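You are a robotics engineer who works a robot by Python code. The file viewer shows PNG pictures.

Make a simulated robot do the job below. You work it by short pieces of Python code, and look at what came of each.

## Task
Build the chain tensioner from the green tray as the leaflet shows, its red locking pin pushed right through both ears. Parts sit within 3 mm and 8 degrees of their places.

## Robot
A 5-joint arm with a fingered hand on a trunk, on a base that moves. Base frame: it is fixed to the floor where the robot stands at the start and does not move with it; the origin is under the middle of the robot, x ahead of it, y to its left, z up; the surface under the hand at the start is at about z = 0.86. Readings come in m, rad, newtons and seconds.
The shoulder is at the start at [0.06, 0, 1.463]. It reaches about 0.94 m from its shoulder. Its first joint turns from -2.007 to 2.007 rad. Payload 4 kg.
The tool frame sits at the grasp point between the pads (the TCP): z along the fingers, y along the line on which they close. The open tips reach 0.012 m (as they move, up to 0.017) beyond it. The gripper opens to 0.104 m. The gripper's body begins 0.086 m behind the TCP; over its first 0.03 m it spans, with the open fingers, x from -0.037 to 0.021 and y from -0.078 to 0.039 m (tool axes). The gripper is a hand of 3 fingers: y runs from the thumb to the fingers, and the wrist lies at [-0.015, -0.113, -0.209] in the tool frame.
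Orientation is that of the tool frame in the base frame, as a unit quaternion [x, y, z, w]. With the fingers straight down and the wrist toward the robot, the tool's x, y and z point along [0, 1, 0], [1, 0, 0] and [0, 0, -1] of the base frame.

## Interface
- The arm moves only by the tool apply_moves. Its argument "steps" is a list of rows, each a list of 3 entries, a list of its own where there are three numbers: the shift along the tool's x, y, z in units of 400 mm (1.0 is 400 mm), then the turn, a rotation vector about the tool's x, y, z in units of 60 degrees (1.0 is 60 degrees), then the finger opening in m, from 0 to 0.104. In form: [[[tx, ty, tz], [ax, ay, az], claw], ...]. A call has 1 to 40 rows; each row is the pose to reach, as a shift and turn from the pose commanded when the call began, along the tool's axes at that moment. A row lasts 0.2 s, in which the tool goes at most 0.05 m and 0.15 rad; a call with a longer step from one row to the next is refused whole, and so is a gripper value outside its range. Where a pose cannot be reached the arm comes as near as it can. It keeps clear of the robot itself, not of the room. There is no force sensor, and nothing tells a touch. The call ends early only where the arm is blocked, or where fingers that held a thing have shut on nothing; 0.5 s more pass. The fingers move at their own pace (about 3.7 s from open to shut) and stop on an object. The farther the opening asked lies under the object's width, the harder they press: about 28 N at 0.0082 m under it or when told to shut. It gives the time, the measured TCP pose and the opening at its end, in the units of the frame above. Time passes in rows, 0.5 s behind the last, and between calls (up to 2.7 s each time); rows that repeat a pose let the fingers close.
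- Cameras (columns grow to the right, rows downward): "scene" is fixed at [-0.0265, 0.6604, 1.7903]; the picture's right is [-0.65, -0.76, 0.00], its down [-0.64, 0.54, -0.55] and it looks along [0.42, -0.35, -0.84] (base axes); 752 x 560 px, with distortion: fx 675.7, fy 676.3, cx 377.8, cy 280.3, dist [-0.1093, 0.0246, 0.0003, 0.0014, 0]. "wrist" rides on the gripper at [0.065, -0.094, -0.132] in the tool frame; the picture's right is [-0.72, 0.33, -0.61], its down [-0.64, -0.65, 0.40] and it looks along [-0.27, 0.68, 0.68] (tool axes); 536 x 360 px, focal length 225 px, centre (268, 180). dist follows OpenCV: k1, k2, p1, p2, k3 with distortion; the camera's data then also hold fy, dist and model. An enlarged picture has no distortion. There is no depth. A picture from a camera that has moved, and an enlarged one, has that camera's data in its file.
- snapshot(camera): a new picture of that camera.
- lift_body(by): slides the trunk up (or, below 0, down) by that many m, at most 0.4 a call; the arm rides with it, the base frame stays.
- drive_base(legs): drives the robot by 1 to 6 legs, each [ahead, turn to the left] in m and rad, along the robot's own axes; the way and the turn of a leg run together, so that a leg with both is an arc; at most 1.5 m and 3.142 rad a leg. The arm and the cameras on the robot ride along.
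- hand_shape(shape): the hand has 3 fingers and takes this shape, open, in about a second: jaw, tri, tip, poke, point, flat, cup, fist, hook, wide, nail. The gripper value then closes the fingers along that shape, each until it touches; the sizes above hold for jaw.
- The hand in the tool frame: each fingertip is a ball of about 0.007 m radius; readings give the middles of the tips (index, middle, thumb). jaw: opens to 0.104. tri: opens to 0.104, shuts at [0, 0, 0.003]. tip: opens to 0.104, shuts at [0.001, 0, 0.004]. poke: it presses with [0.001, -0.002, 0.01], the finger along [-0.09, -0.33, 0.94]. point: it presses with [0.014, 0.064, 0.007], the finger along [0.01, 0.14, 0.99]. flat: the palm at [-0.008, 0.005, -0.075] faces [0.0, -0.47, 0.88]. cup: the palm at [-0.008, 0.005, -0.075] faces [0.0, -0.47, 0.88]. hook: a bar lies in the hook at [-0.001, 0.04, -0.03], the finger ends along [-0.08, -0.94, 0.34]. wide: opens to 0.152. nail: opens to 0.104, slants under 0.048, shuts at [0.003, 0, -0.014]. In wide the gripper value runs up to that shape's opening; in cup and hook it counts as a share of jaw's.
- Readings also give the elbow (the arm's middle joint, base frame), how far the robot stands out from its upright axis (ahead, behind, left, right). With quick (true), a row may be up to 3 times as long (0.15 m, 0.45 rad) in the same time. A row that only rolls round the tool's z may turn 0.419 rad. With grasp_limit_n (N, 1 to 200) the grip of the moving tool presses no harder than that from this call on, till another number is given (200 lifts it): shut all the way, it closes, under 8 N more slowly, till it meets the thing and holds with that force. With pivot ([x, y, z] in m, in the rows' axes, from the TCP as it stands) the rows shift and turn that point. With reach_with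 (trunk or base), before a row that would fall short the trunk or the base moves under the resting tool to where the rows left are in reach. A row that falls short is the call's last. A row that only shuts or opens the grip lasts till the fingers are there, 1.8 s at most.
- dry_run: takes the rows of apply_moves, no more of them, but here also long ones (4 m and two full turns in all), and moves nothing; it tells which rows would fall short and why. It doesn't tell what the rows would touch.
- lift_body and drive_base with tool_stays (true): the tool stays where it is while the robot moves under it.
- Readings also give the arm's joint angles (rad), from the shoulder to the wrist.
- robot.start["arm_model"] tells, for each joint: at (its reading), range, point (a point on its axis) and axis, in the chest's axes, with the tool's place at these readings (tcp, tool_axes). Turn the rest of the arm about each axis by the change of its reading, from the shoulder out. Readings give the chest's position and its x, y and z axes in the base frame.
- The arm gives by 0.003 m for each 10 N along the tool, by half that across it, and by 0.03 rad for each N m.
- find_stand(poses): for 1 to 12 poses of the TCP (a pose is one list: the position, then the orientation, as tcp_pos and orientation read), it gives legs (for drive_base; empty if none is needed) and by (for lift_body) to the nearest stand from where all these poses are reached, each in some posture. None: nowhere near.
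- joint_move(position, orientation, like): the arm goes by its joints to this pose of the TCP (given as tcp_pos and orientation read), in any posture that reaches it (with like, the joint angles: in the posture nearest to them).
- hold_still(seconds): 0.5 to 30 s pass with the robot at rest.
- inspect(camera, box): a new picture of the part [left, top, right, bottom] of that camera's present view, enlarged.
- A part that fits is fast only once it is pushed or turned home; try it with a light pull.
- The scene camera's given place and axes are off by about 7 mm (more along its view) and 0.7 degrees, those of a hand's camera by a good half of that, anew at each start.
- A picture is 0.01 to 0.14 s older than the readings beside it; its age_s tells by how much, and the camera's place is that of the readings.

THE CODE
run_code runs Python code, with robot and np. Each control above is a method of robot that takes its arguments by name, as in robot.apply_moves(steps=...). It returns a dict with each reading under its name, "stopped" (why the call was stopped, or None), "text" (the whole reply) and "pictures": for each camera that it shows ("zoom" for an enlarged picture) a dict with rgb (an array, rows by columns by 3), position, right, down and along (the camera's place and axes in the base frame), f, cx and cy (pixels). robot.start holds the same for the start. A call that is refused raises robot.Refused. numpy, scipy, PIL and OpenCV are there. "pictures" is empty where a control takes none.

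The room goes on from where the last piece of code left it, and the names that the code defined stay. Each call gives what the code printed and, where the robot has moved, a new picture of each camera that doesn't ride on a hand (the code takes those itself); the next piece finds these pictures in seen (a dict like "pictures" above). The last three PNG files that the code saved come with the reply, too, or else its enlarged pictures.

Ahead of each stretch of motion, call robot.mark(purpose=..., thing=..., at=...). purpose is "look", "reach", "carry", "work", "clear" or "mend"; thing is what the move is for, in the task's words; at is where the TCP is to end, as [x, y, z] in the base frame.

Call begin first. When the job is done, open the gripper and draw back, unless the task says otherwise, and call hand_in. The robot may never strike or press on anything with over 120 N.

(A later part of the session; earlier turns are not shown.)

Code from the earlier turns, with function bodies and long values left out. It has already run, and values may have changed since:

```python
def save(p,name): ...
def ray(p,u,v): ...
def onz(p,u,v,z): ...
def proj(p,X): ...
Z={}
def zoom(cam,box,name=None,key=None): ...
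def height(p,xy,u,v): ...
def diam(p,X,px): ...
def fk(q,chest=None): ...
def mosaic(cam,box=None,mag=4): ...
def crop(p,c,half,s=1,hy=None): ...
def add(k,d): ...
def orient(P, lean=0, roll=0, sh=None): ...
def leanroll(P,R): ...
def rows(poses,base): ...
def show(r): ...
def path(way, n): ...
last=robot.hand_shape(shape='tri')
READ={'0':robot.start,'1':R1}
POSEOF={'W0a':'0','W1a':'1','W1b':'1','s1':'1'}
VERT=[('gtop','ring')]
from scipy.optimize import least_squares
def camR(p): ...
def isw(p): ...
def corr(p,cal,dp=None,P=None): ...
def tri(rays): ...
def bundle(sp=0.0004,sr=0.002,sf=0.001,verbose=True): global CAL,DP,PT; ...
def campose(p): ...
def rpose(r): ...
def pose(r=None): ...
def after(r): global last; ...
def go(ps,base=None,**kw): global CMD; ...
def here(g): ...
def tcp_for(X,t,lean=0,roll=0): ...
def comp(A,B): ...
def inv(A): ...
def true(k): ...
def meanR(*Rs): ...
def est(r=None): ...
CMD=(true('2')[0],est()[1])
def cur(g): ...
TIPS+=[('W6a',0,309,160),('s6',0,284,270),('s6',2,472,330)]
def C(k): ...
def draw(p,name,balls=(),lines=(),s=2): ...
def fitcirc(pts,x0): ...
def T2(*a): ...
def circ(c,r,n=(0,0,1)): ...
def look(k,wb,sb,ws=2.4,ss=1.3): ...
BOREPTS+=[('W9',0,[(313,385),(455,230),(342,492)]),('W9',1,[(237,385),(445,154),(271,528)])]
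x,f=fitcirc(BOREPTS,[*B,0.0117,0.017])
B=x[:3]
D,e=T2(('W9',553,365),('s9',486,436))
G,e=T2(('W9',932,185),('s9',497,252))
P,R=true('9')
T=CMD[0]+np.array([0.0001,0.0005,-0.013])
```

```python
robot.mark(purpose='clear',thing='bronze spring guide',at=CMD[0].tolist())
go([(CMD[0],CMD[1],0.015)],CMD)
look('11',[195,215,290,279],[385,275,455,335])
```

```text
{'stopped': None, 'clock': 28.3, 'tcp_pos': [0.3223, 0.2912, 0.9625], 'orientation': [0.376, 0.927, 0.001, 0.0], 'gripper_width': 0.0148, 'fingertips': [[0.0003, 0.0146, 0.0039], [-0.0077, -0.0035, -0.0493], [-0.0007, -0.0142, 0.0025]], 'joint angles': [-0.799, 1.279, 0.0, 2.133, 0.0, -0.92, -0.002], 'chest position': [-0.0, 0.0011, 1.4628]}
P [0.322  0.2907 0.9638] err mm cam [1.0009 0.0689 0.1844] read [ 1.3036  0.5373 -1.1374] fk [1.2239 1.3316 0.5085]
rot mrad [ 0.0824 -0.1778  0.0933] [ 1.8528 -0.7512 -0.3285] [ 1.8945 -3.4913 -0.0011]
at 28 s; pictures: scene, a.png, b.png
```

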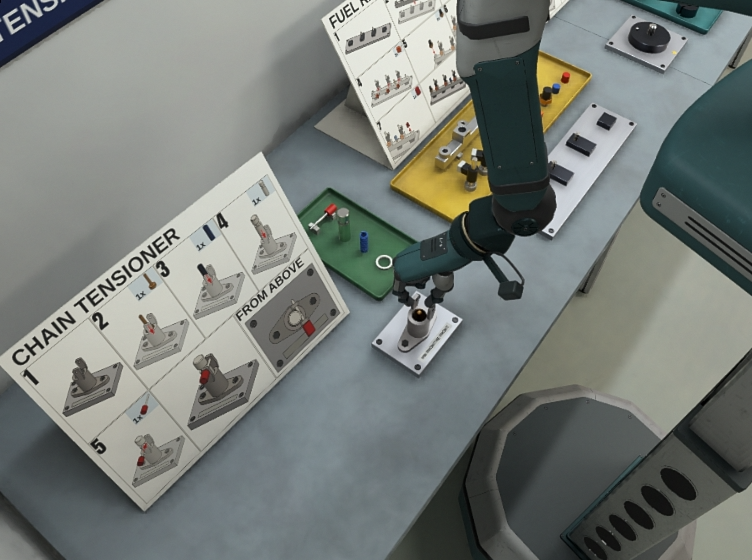

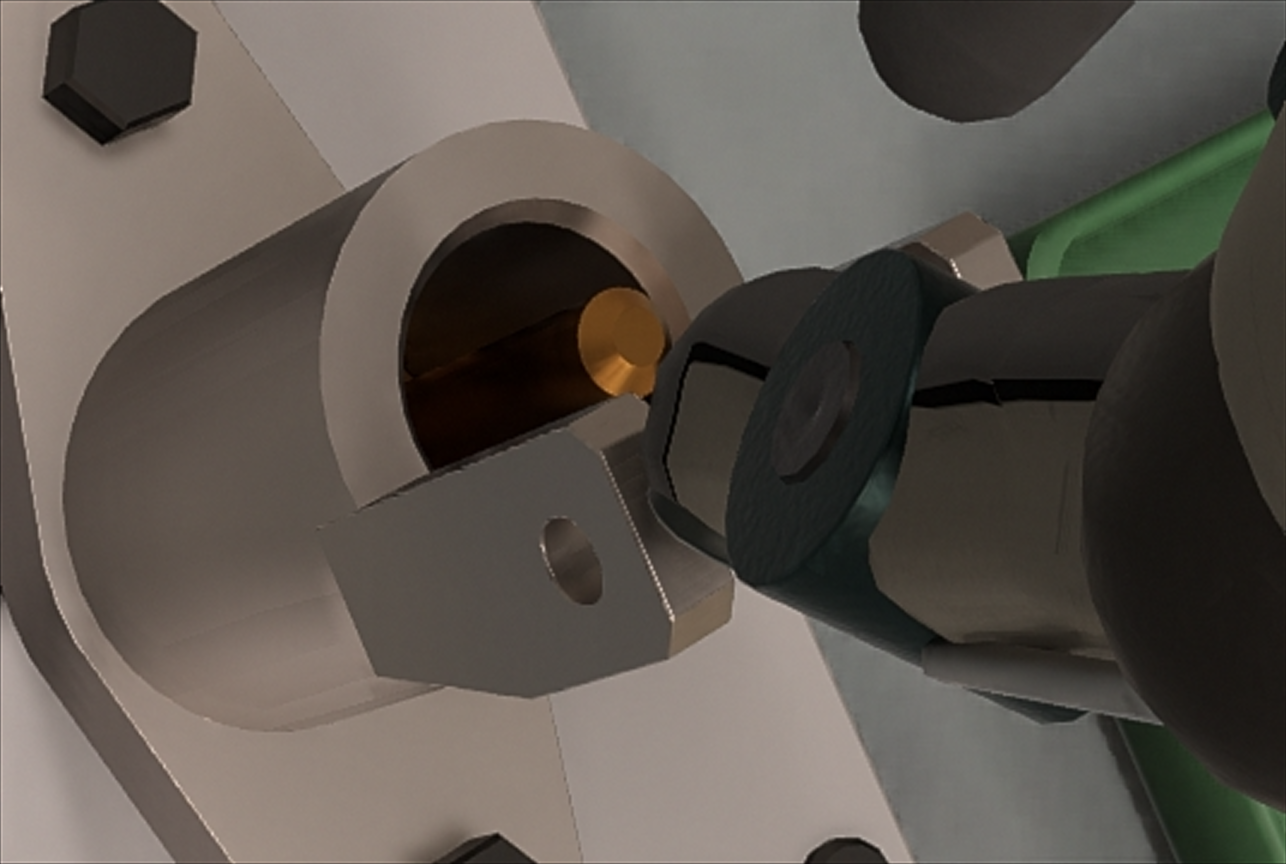

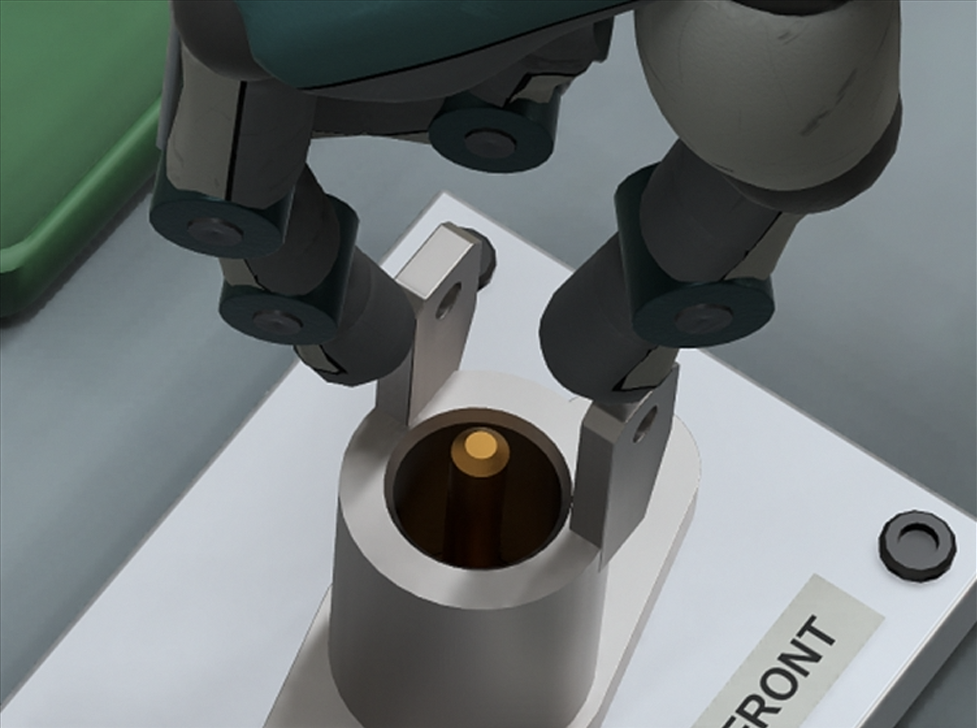

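```python
add('W11',dict(nOL=(603,454),nOR=(673,621),nH=(572,561),fIL=(951,260),fOL=(1001,230),gin=(637,335)))
add('s11',dict(gin=(481,444),fH=(449,300)))
sd=bundle(sp=0.0007,verbose=False); print(CAL*1e3,DP['11']*1e3)
x,f=fitcirc(BOREPTS,[*B,0.0117,0.017]); B=x[:3]; print(B,(PT['gin']-B)*1e3,PT['gtop'],PT['stop'],(true('11')[0]-CMD[0])*1e3)
def lr_for(dn):
    dn=np.array(dn)/np.linalg.norm(dn)
    return least_squares(lambda x:orient([.5,0,1],*x).T@[0,0,-1]-dn,[0,0]).x
ph_=np.radians(13); LR=lr_for([np.sin(ph_),0,np.cos(ph_)]); print(LR)
OFF=np.array([0.0005,-0.0002,-0.0004])
PINCH=np.array([0.0003,-0.0008,0.0035])
zt=PT['gtop'][2]-0.0503
print('spring base',onz(C('g0'),262,281,zt),'plunger',onz(C('p0'),526,460,zt))
T=tcp_for(PT['stop']-[0,0,0.0055],PINCH,*LR)-OFF; R=orient(T,*LR); print(T,R)
print(R.T@(onz(C('p0'),526,460,zt)+[0,0,0.069]-T))
robot.mark(purpose='reach',thing='blue spring in the green tray',at=T.tolist())
c=CMD[0]
ps=path([cur(0.015),[c[0]+0.012,c[1]-0.003,0.977,*(LR*0.1),0.018],[0.43,0.266,0.972,*(LR*0.7),0.026],[T[0]-0.002,T[1],0.938,*LR,0.026],[*T,*LR,0.026]],15)
print(robot.dry_run(steps=rows(ps,CMD))['text'])
```

```text
[ 3.4866 -5.495  -5.5221  2.4047  1.1193 -2.1037  9.9942 -7.8299  1.4981  1.0503 -2.4276 -3.0489  0.0069  0.0536] [-0.0561 -0.0093 -0.1851 -0.2125 -0.3686 -0.2163]
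[0.3203 0.2888 0.9236] [ 0.1627  0.0779 10.2641] [0.4552 0.2423 0.916 ] [0.4966 0.2513 0.9118] [ 0.7884 -0.2998 -0.0319]
[-0.0333 -0.3663]
spring base [0.498  0.2503 0.8657] plunger [0.5401 0.2589 0.8657]
[0.4963 0.2524 0.9102] [[-0.7068  0.6883  0.1632]
 [ 0.6706  0.7254 -0.1548]
 [-0.225   0.     -0.9744]]
[-0.0322  0.0349 -0.0177]
every row is in reach
fingertips at the last pose, as now bent (base frame): [[0.507, 0.262, 0.906], [0.491, 0.251, 0.959], [0.487, 0.24, 0.907]]
at 28 s; pictures: scene
```

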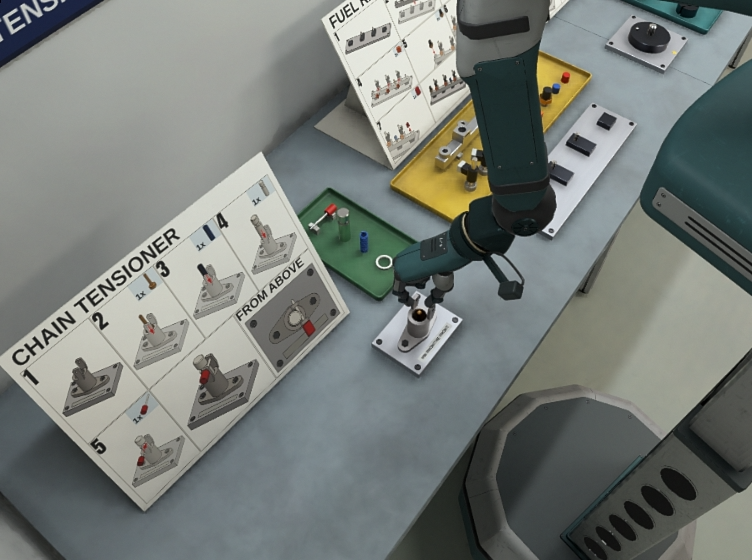

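```python
print(T2(('W5b',244,165),('g0',262,281)), onz(C('W5b'),244,165,zt))
sb=onz(C('g0'),262,281,zt); pb=onz(C('p0'),526,460,zt)
up=np.array([0,0,1.])
L=[circ(sb,0.0065),circ(sb+up*0.043,0.0065),circ(pb,0.01),circ(pb+up*0.045,0.01),circ(PT['ring'],0.014),circ(PT['ring']-up*0.005,0.014)]
draw(C('W5b'),'a.png',lines=L,s=2.4);draw(C('g0'),'b.png',lines=L,s=1.4)
```

```text
(array([0.4961, 0.252 , 0.8705]), [np.float64(0.000775911052708201), np.float64(0.0007759110527082943)]) [0.5005 0.2518 0.8657]
at 28 s; pictures: a.png, b.png
```

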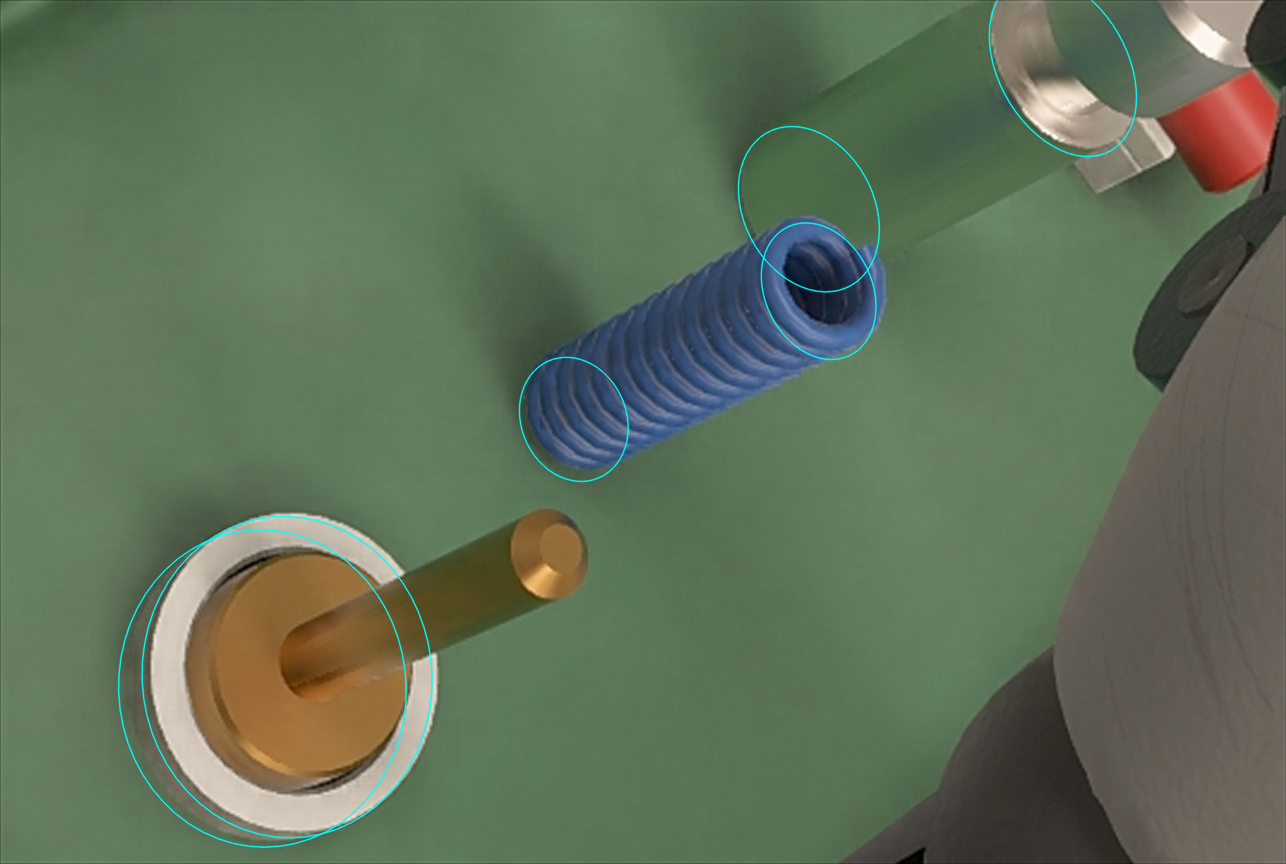

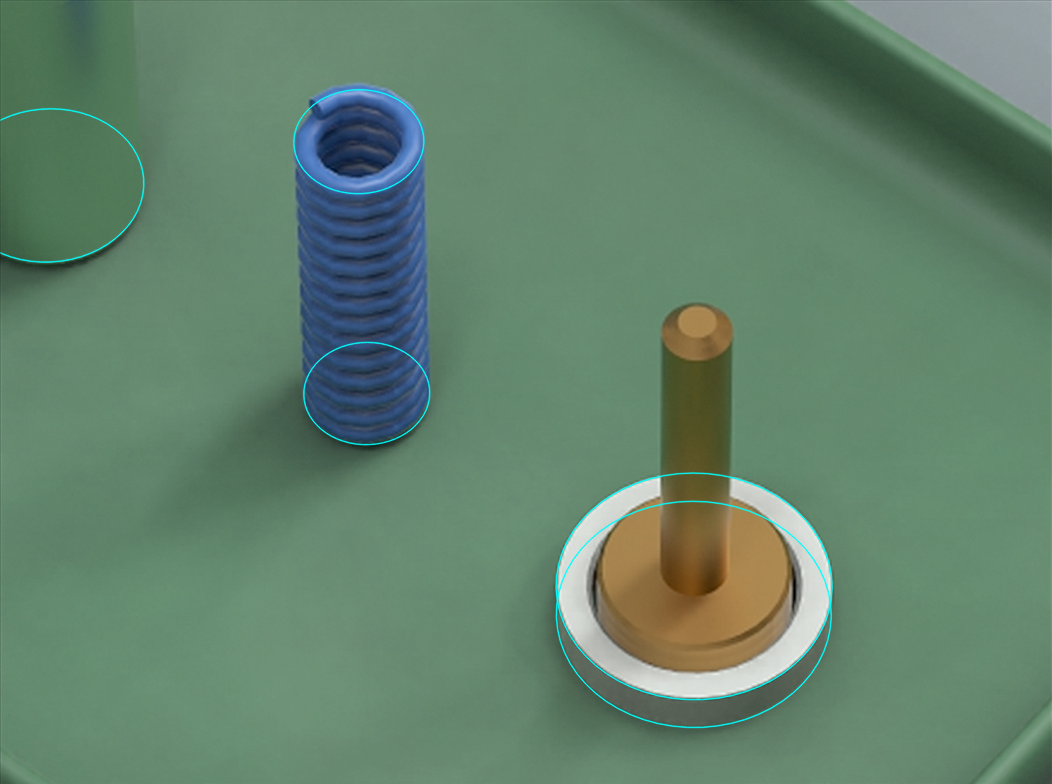

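```python
T=tcp_for([0.4973,0.2508,0.9055],PINCH,*LR)-OFF
robot.mark(purpose='reach',thing='blue spring in the green tray',at=T.tolist())
c=CMD[0]
ps=path([cur(0.015),[c[0]+0.012,c[1]-0.003,0.977,*(LR*0.1),0.018],[0.43,0.266,0.972,*(LR*0.75),0.026],[T[0]-0.002,T[1],0.938,*LR,0.026],[*T,*LR,0.026]],17)
go(ps,CMD)
look('12',[205,185,300,249],[325,200,405,260])
```

```text
{'stopped': None, 'clock': 32.1, 'tcp_pos': [0.4957, 0.2506, 0.909], 'orientation': [0.37, 0.922, -0.043, 0.106], 'gripper_width': 0.0256, 'fingertips': [[-0.0001, 0.0198, 0.0035], [-0.0077, -0.0035, -0.048], [-0.0001, -0.0215, 0.0031]], 'joint angles': [-0.518, 1.44, 0.0, 1.681, 0.0, -0.66, -0.368], 'chest position': [0.0001, 0.001, 1.4628]}
P [0.4976 0.2512 0.9097] err mm cam [ 0.5658 -0.7031  0.3466] read [-1.2937 -1.3206 -0.3778] fk [ 0.6683 -0.0588 -0.165 ]
rot mrad [-1.0477  1.9406 -1.6487] [-2.2587 -1.1329 -2.6924] [-0.1576 -1.8508 -0.8672]
at 32 s; pictures: scene, a.png, b.png
```

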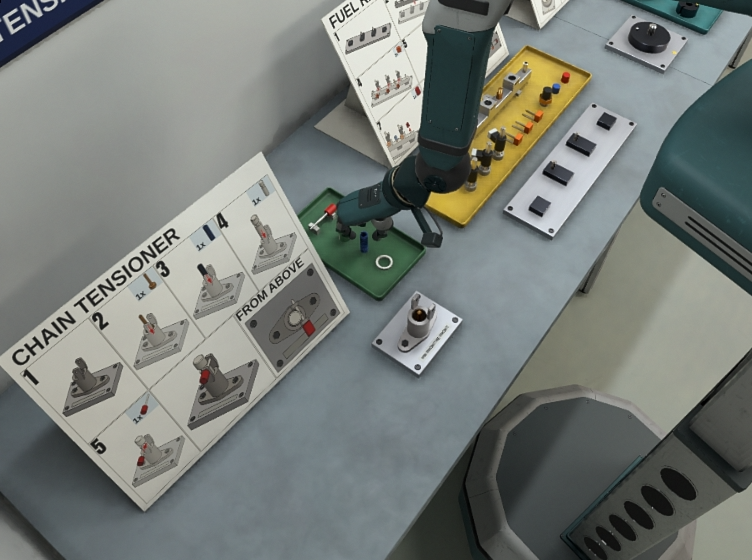

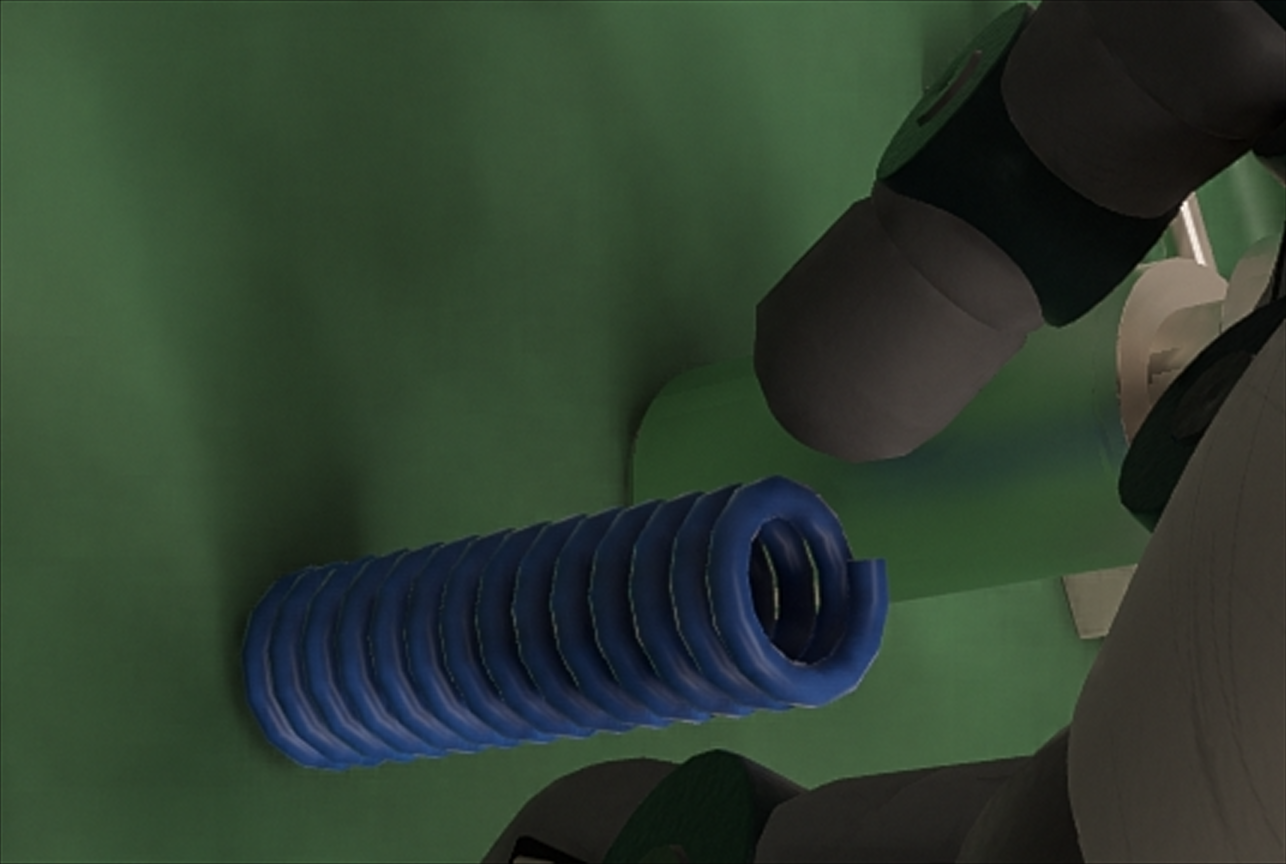

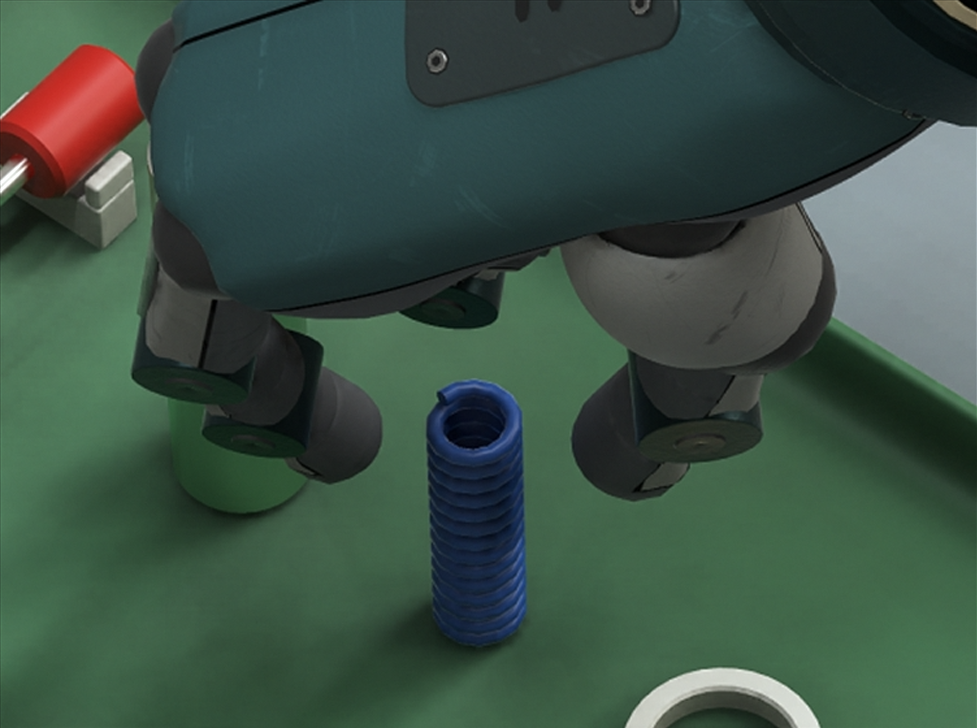

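```python
def intool(k,X):
    P,R=true(k) if k in DP else pose(READ[k]); return R.T@(X-P)*1e3
add('W12',dict(stop=(797,590),sbot=(320,668)))
add('g0',dict(sbot=(262,279)))
VERT.append(('stop','sbot'))
TIPS+=[('W12',0,857,360),('s12',0,332,432),('s12',2,628,444)]
sd=bundle(sp=0.0007,verbose=False); print(CAL*1e3,DP['12']*1e3,(true('12')[0]-CMD[0])*1e3)
print(PT['stop'],PT['sbot'],intool('12',PT['stop']),intool('12',PT['stop']-[0,0,0.0055]))
P,R=true('12');tp=P+np.array(last['fingertips'])[[0,2]]@R.T
for k,n in(('W12','a.png'),('s12','b.png')): draw(C(k),n,[(t,0.007) for t in tp],[tp,[PT['stop'],PT['sbot']],circ(PT['stop'],0.0065),circ(PT['sbot'],0.0065)],0.8)
```

```text
[ 3.6669 -5.6226 -5.2381  2.4255  1.1839 -2.7051  9.8244 -7.8565  1.6224  1.2087 -2.4445 -3.0634 -0.0024  0.0757] [-0.1129  0.1596 -0.0024 -0.1957  0.0064  0.1077] [ 0.3701 -0.6967  0.4543]
[0.497  0.2511 0.9111] [0.497  0.2512 0.8686] [-0.0913 -0.2928 -1.265 ] [ 1.1421 -0.2802  4.0949]
at 32 s; pictures: a.png, b.png
```

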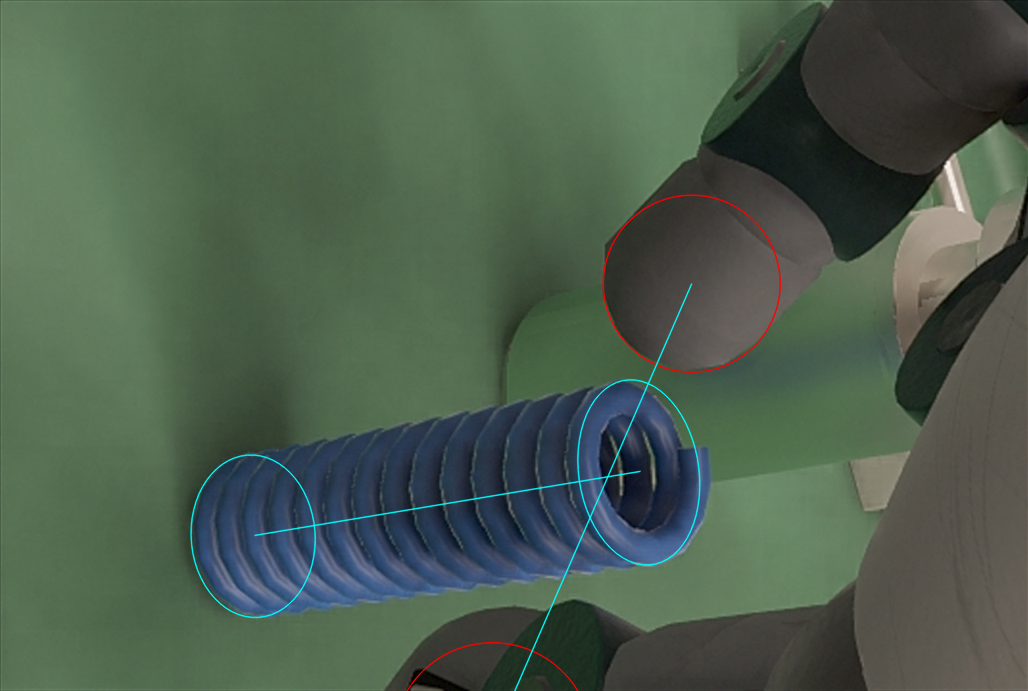

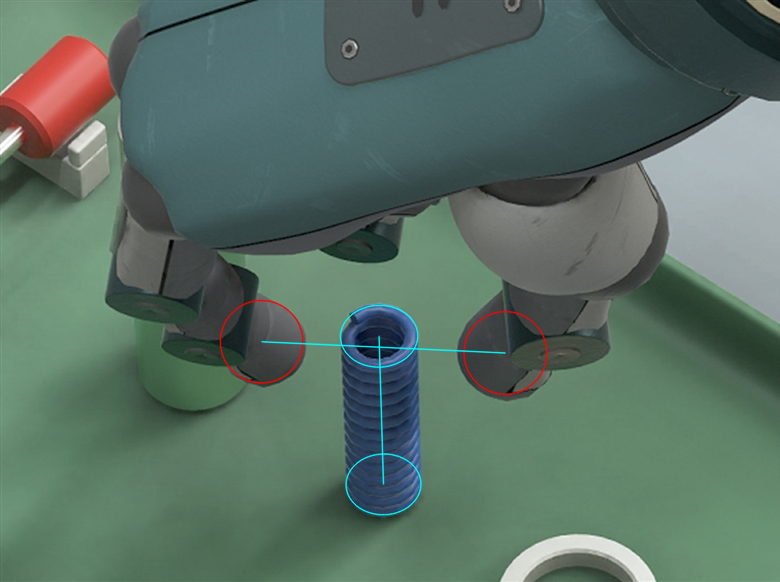

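```python
T=CMD[0]+CMD[1]@np.array([0.0006,0.0003,0.0005]); R=orient(T,*LR)
robot.mark(purpose='reach',thing='blue spring in the green tray',at=T.tolist())
go([(T,R,0.026),(T,R,0.0),(T,R,0.0)],CMD,grasp_limit_n=6)
zoom('wrist',[205,185,300,249],'c.png')
if 0.008<last['gripper_width']<0.015:
    SB=np.array([0.0004,-0.0006,0.0036])+0.039*np.array([np.sin(ph_),0,np.cos(ph_)])
    T=tcp_for(PT['gin']+[0,0,0.005],SB,*LR)-np.array([0.0008,-0.0004,0]); print(T)
    robot.mark(purpose='carry',thing='blue spring onto the guide stem',at=T.tolist())
    c=CMD[0]
    go(path([cur(0),[c[0]-0.001,c[1],c[2]+0.025,*LR,0],[c[0]-0.04,c[1]+0.009,0.985,*LR,0],[T[0]+0.045,T[1]-0.009,1.008,*LR,0],[T[0]+0.002,T[1],1.0,*LR,0],[*T,*LR,0]],22),CMD)
    look('13',[190,185,305,262],[385,275,455,335])
```

```text
{'stopped': None, 'clock': 33.8, 'tcp_pos': [0.4973, 0.2517, 0.9078], 'orientation': [0.37, 0.922, -0.043, 0.106], 'gripper_width': 0.0107, 'fingertips': [[0.0013, 0.0102, 0.0034], [-0.008, -0.0042, -0.053], [0.0009, -0.0137, 0.0017]], 'joint angles': [-0.52, 1.443, 0.0, 1.677, 0.0, -0.658, -0.368], 'chest position': [0.0001, 0.0011, 1.4628]}
P [0.4965 0.2511 0.909 ] err mm cam [-0.3543 -1.3805  0.2508] read [ 0.4415 -0.7634 -0.9556] fk [ 0.4456  0.4558 -0.6401]
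rot mrad [-2.1632 -0.2275 -2.0142] [-2.2581 -1.1341 -3.7591] [-0.6515 -0.9832  0.0666]
[0.3197 0.29   0.9814]
{'stopped': None, 'clock': 38.6, 'tcp_pos': [0.3195, 0.2896, 0.9802], 'orientation': [0.22, 0.969, -0.025, 0.11], 'gripper_width': 0.0107, 'fingertips': [[0.0013, 0.0102, 0.0034], [-0.0085, -0.0017, -0.058], [0.0009, -0.0137, 0.0017]], 'joint angles': [-0.836, 1.237, 0.0, 2.185, 0.0, -0.958, -0.367], 'chest position': [-0.0, 0.0011, 1.4628]}
P [0.3184 0.2892 0.9801] err mm cam [-1.3336 -0.8014 -1.3339] read [-0.2081 -0.3574 -1.2454] fk [-0.3257  0.2106 -1.2761]
rot mrad [-0.1172  1.3531 -0.4703] [ 0.3042  0.7535 -2.4308] [-1.3768  0.6703 -0.2226]
at 39 s; pictures: scene, c.png, a.png, b.png
```

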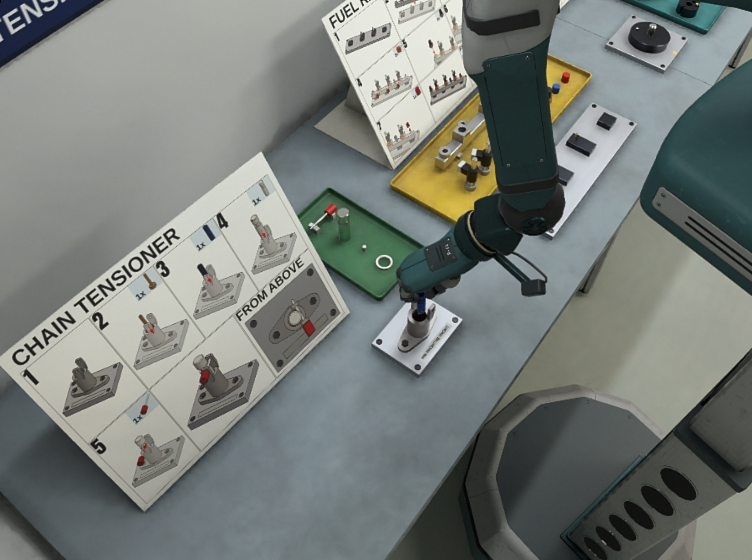

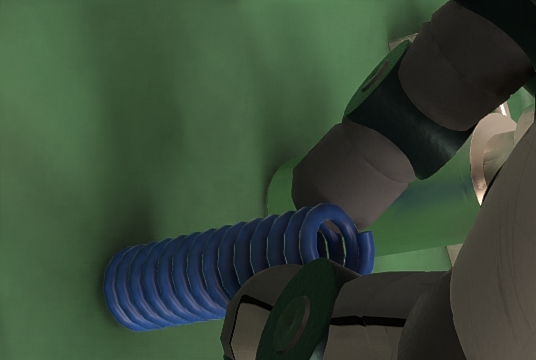

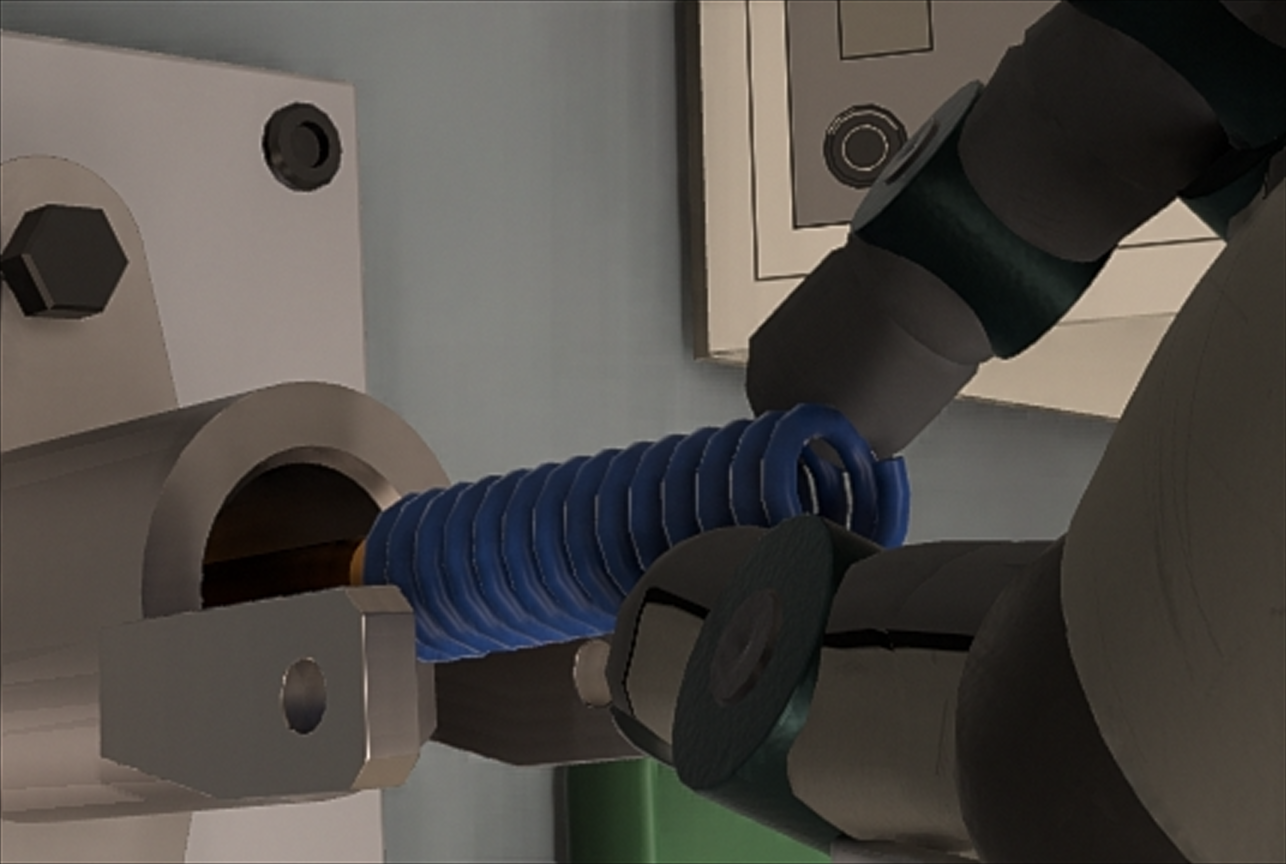

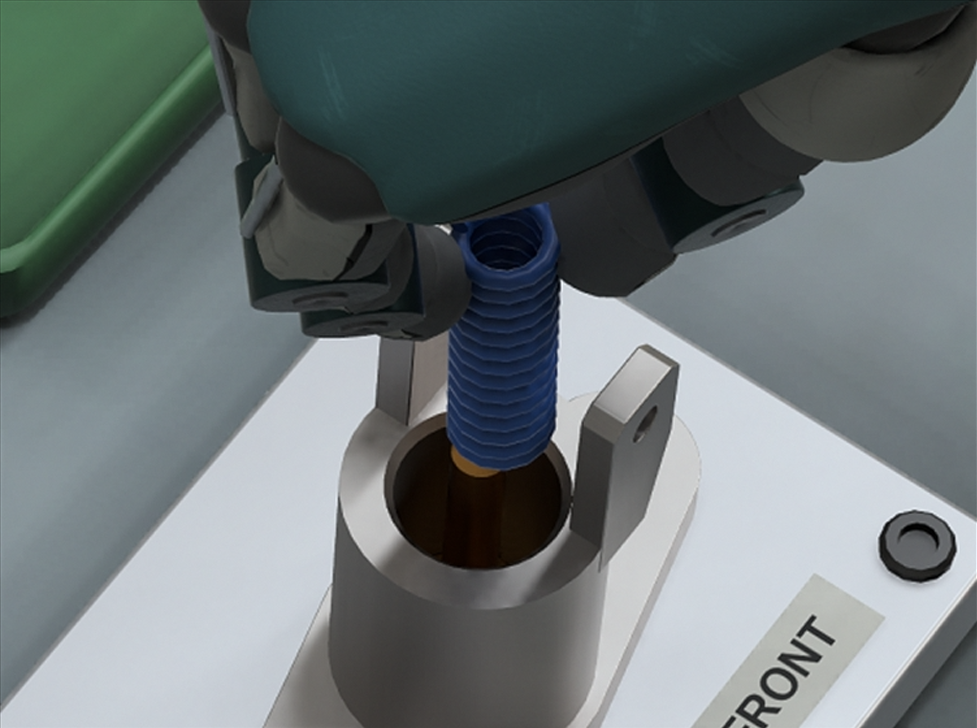

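```python
add('W13',dict(nOL=(364,616),nIL=(414,613),nOR=(368,759),nIR=(418,754),nH=(304,696),c4=(354,85),s4=(307,146),L2=(794,227),L6=(932,49),L7=(842,59)))
sd=bundle(sp=0.0007,verbose=False); print(CAL*1e3,DP['13']*1e3,(true('13')[0]-CMD[0])*1e3)
x,f=fitcirc(BOREPTS,[*B,0.0117,0.017]); B=x[:3]
D,e=T2(('W13',428,577),('s13',501,424)); print('bot',D,e,(D-PT['gin'])*1e3)
G,e=T2(('W13',833,500),('s13',506,240)); print('top',G,e,(G-PT['gin'])*1e3)
ax=(G-D)/np.linalg.norm(G-D)
L=[circ(B,x[3]),circ(B,x[4]),circ(D,0.0065,ax),circ(G,0.0065,ax),circ((G+D)/2,0.0065,ax),circ(PT['gin']-up*0.0018,0.0035)]
draw(C('W13'),'a.png',lines=L,s=1);draw(C('s13'),'b.png',lines=L,s=1)
```

```text
code12:55: RuntimeWarning: invalid value encountered in sqrt
  CAL,DP,PT=un(s.x); sd=np.sqrt(np.diag(np.linalg.inv(s.jac.T@s.jac)))
[ 4.2793 -5.6996 -5.2555  2.4876  1.9134 -2.9526 10.0738 -7.7018  1.2912  1.1751 -2.2814 -2.8771  0.0029  0.0891] [-0.2316 -0.089   0.3493  0.6809  0.0674  0.5511] [-0.6526 -0.7339 -0.7828]
bot [0.3189 0.2875 0.9394] [np.float64(5.4823863059820334e-05), np.float64(5.4823863059767045e-05)] [-1.7556 -1.2339  5.9513]
top [0.32   0.2887 0.9811] [np.float64(5.829688447047397e-05), np.float64(5.829688447042092e-05)] [-0.6928 -0.0863 47.7103]
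at 39 s; pictures: a.png, b.png
```

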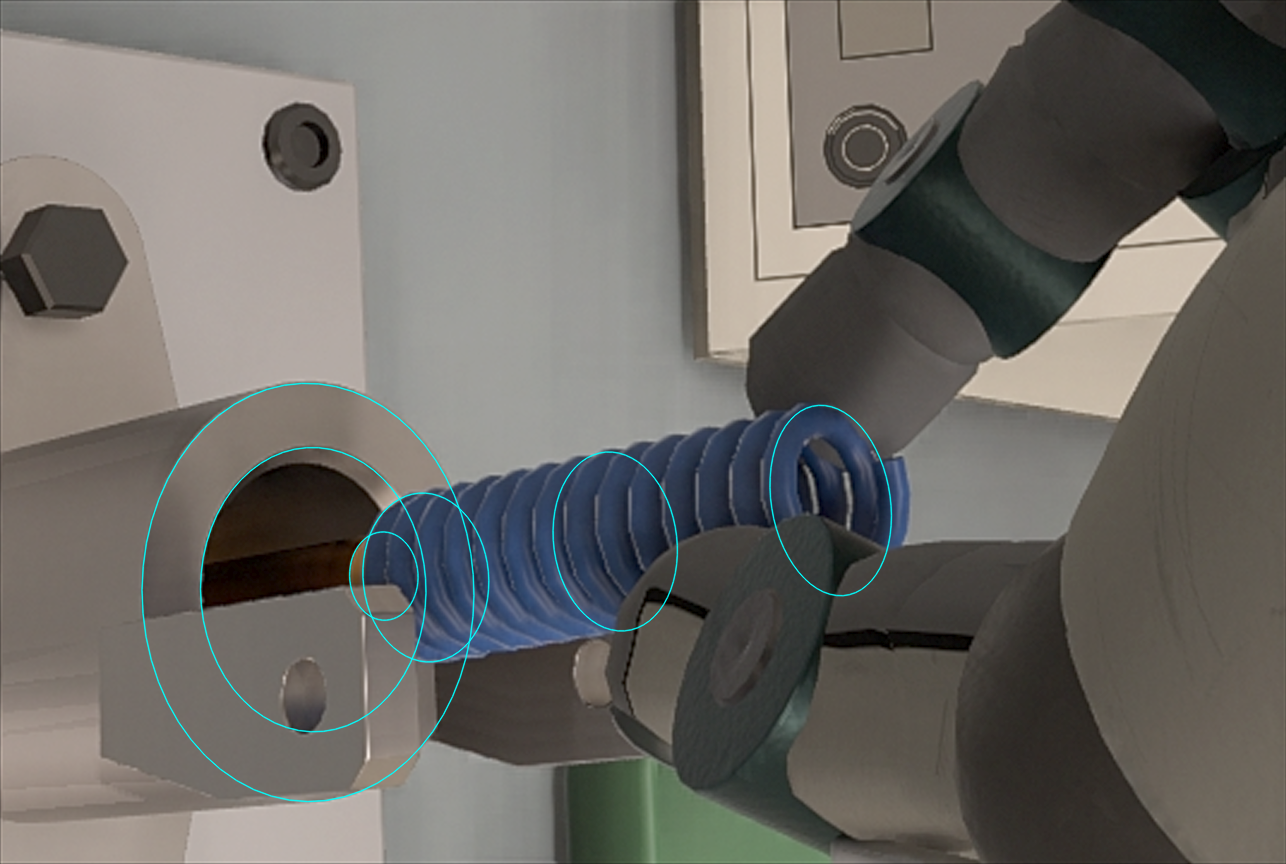

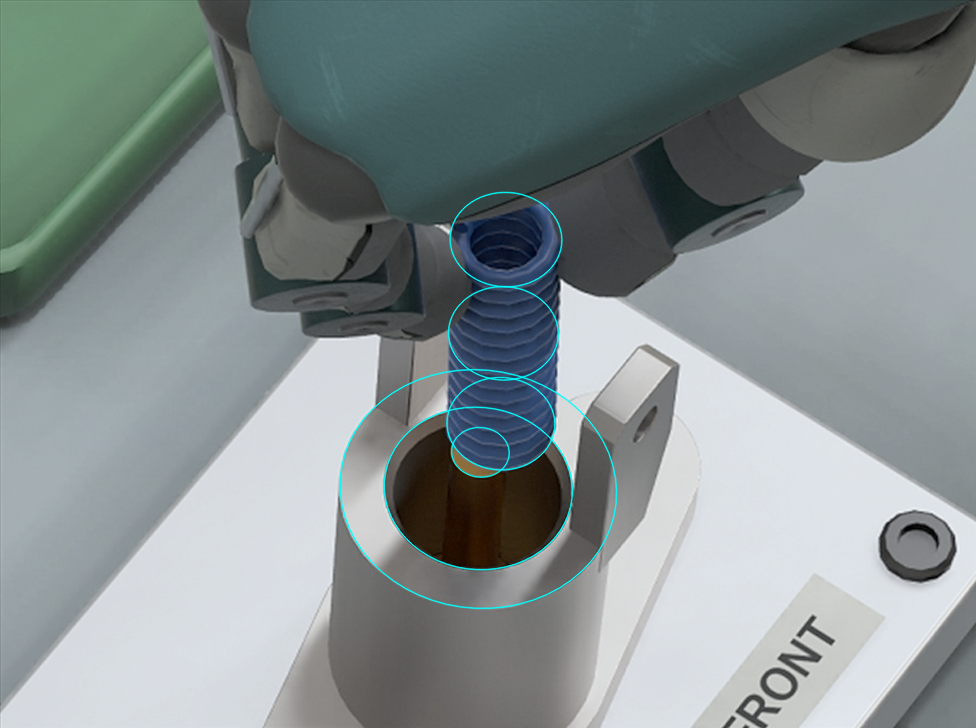

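```python
T=CMD[0]+np.array([0.0010,0.0006,-0.0195])
robot.mark(purpose='carry',thing='blue spring onto the guide stem',at=T.tolist())
c=CMD[0]
go(path([cur(0),[c[0]+0.0014,c[1]+0.001,c[2]-0.0035,*LR,0],[*T,*LR,0]],8),CMD)
look('14',[190,185,305,262],[385,275,455,335],1.6,1); del READ['14']
```

```text
{'stopped': None, 'clock': 40.5, 'tcp_pos': [0.3204, 0.2895, 0.9602], 'orientation': [0.22, 0.969, -0.026, 0.11], 'gripper_width': 0.0087, 'fingertips': [[0.0013, 0.0102, 0.0034], [-0.0085, -0.0017, -0.058], [0.001, -0.0134, 0.0029]], 'joint angles': [-0.836, 1.295, 0.0, 2.133, 0.0, -0.965, -0.367], 'chest position': [0.0001, 0.0011, 1.4628]}
P [0.3202 0.2903 0.9621] err mm cam [-0.4795 -0.2993  0.1908] read [-0.3081 -1.0574 -1.7454] fk [ 0.0759  1.0508 -0.7016]
rot mrad [-2.4077  2.7415  0.1128] [-1.6335  1.1918 -1.7794] [-0.6348  0.0002  0.6493]
at 41 s; pictures: scene, a.png, b.png
```

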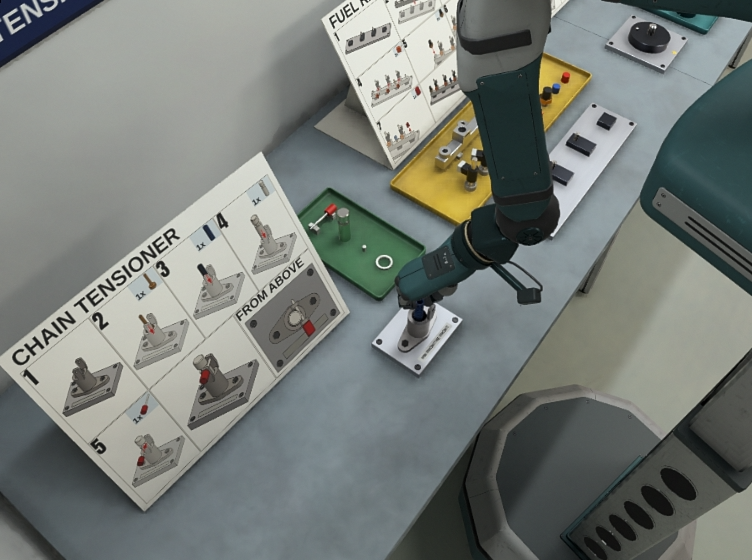

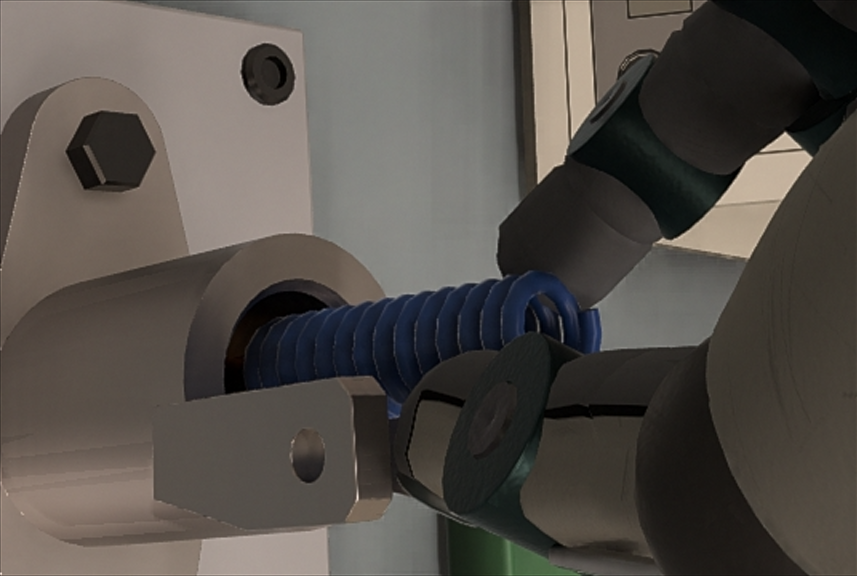

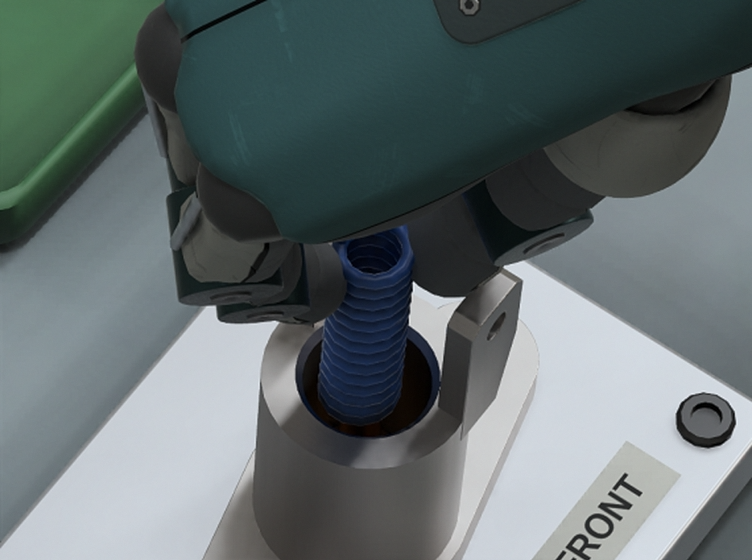

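```python
robot.mark(purpose='clear',thing='blue spring',at=CMD[0].tolist())
go([(CMD[0],CMD[1],0.021)],CMD)
look('15',[190,185,305,262],[385,275,455,335])
```

```text
{'stopped': None, 'clock': 41.8, 'tcp_pos': [0.3203, 0.2895, 0.9602], 'orientation': [0.22, 0.969, -0.026, 0.11], 'gripper_width': 0.0211, 'fingertips': [[0.0004, 0.0186, 0.0038], [-0.0088, -0.0033, -0.0489], [0.0, -0.0192, 0.0028]], 'joint angles': [-0.836, 1.295, 0.0, 2.133, 0.0, -0.965, -0.367], 'chest position': [0.0001, 0.0011, 1.4628]}
P [0.3202 0.2903 0.9622] err mm cam [-0.4958 -0.3015  0.2722] read [-0.4081 -1.0574 -1.7454] fk [ 0.0759  1.0508 -0.7016]
rot mrad [-2.5027  2.8571  0.1828] [-1.6335  1.1918 -1.7794] [-0.6348  0.0002  0.6493]
at 42 s; pictures: scene, a.png, b.png
```

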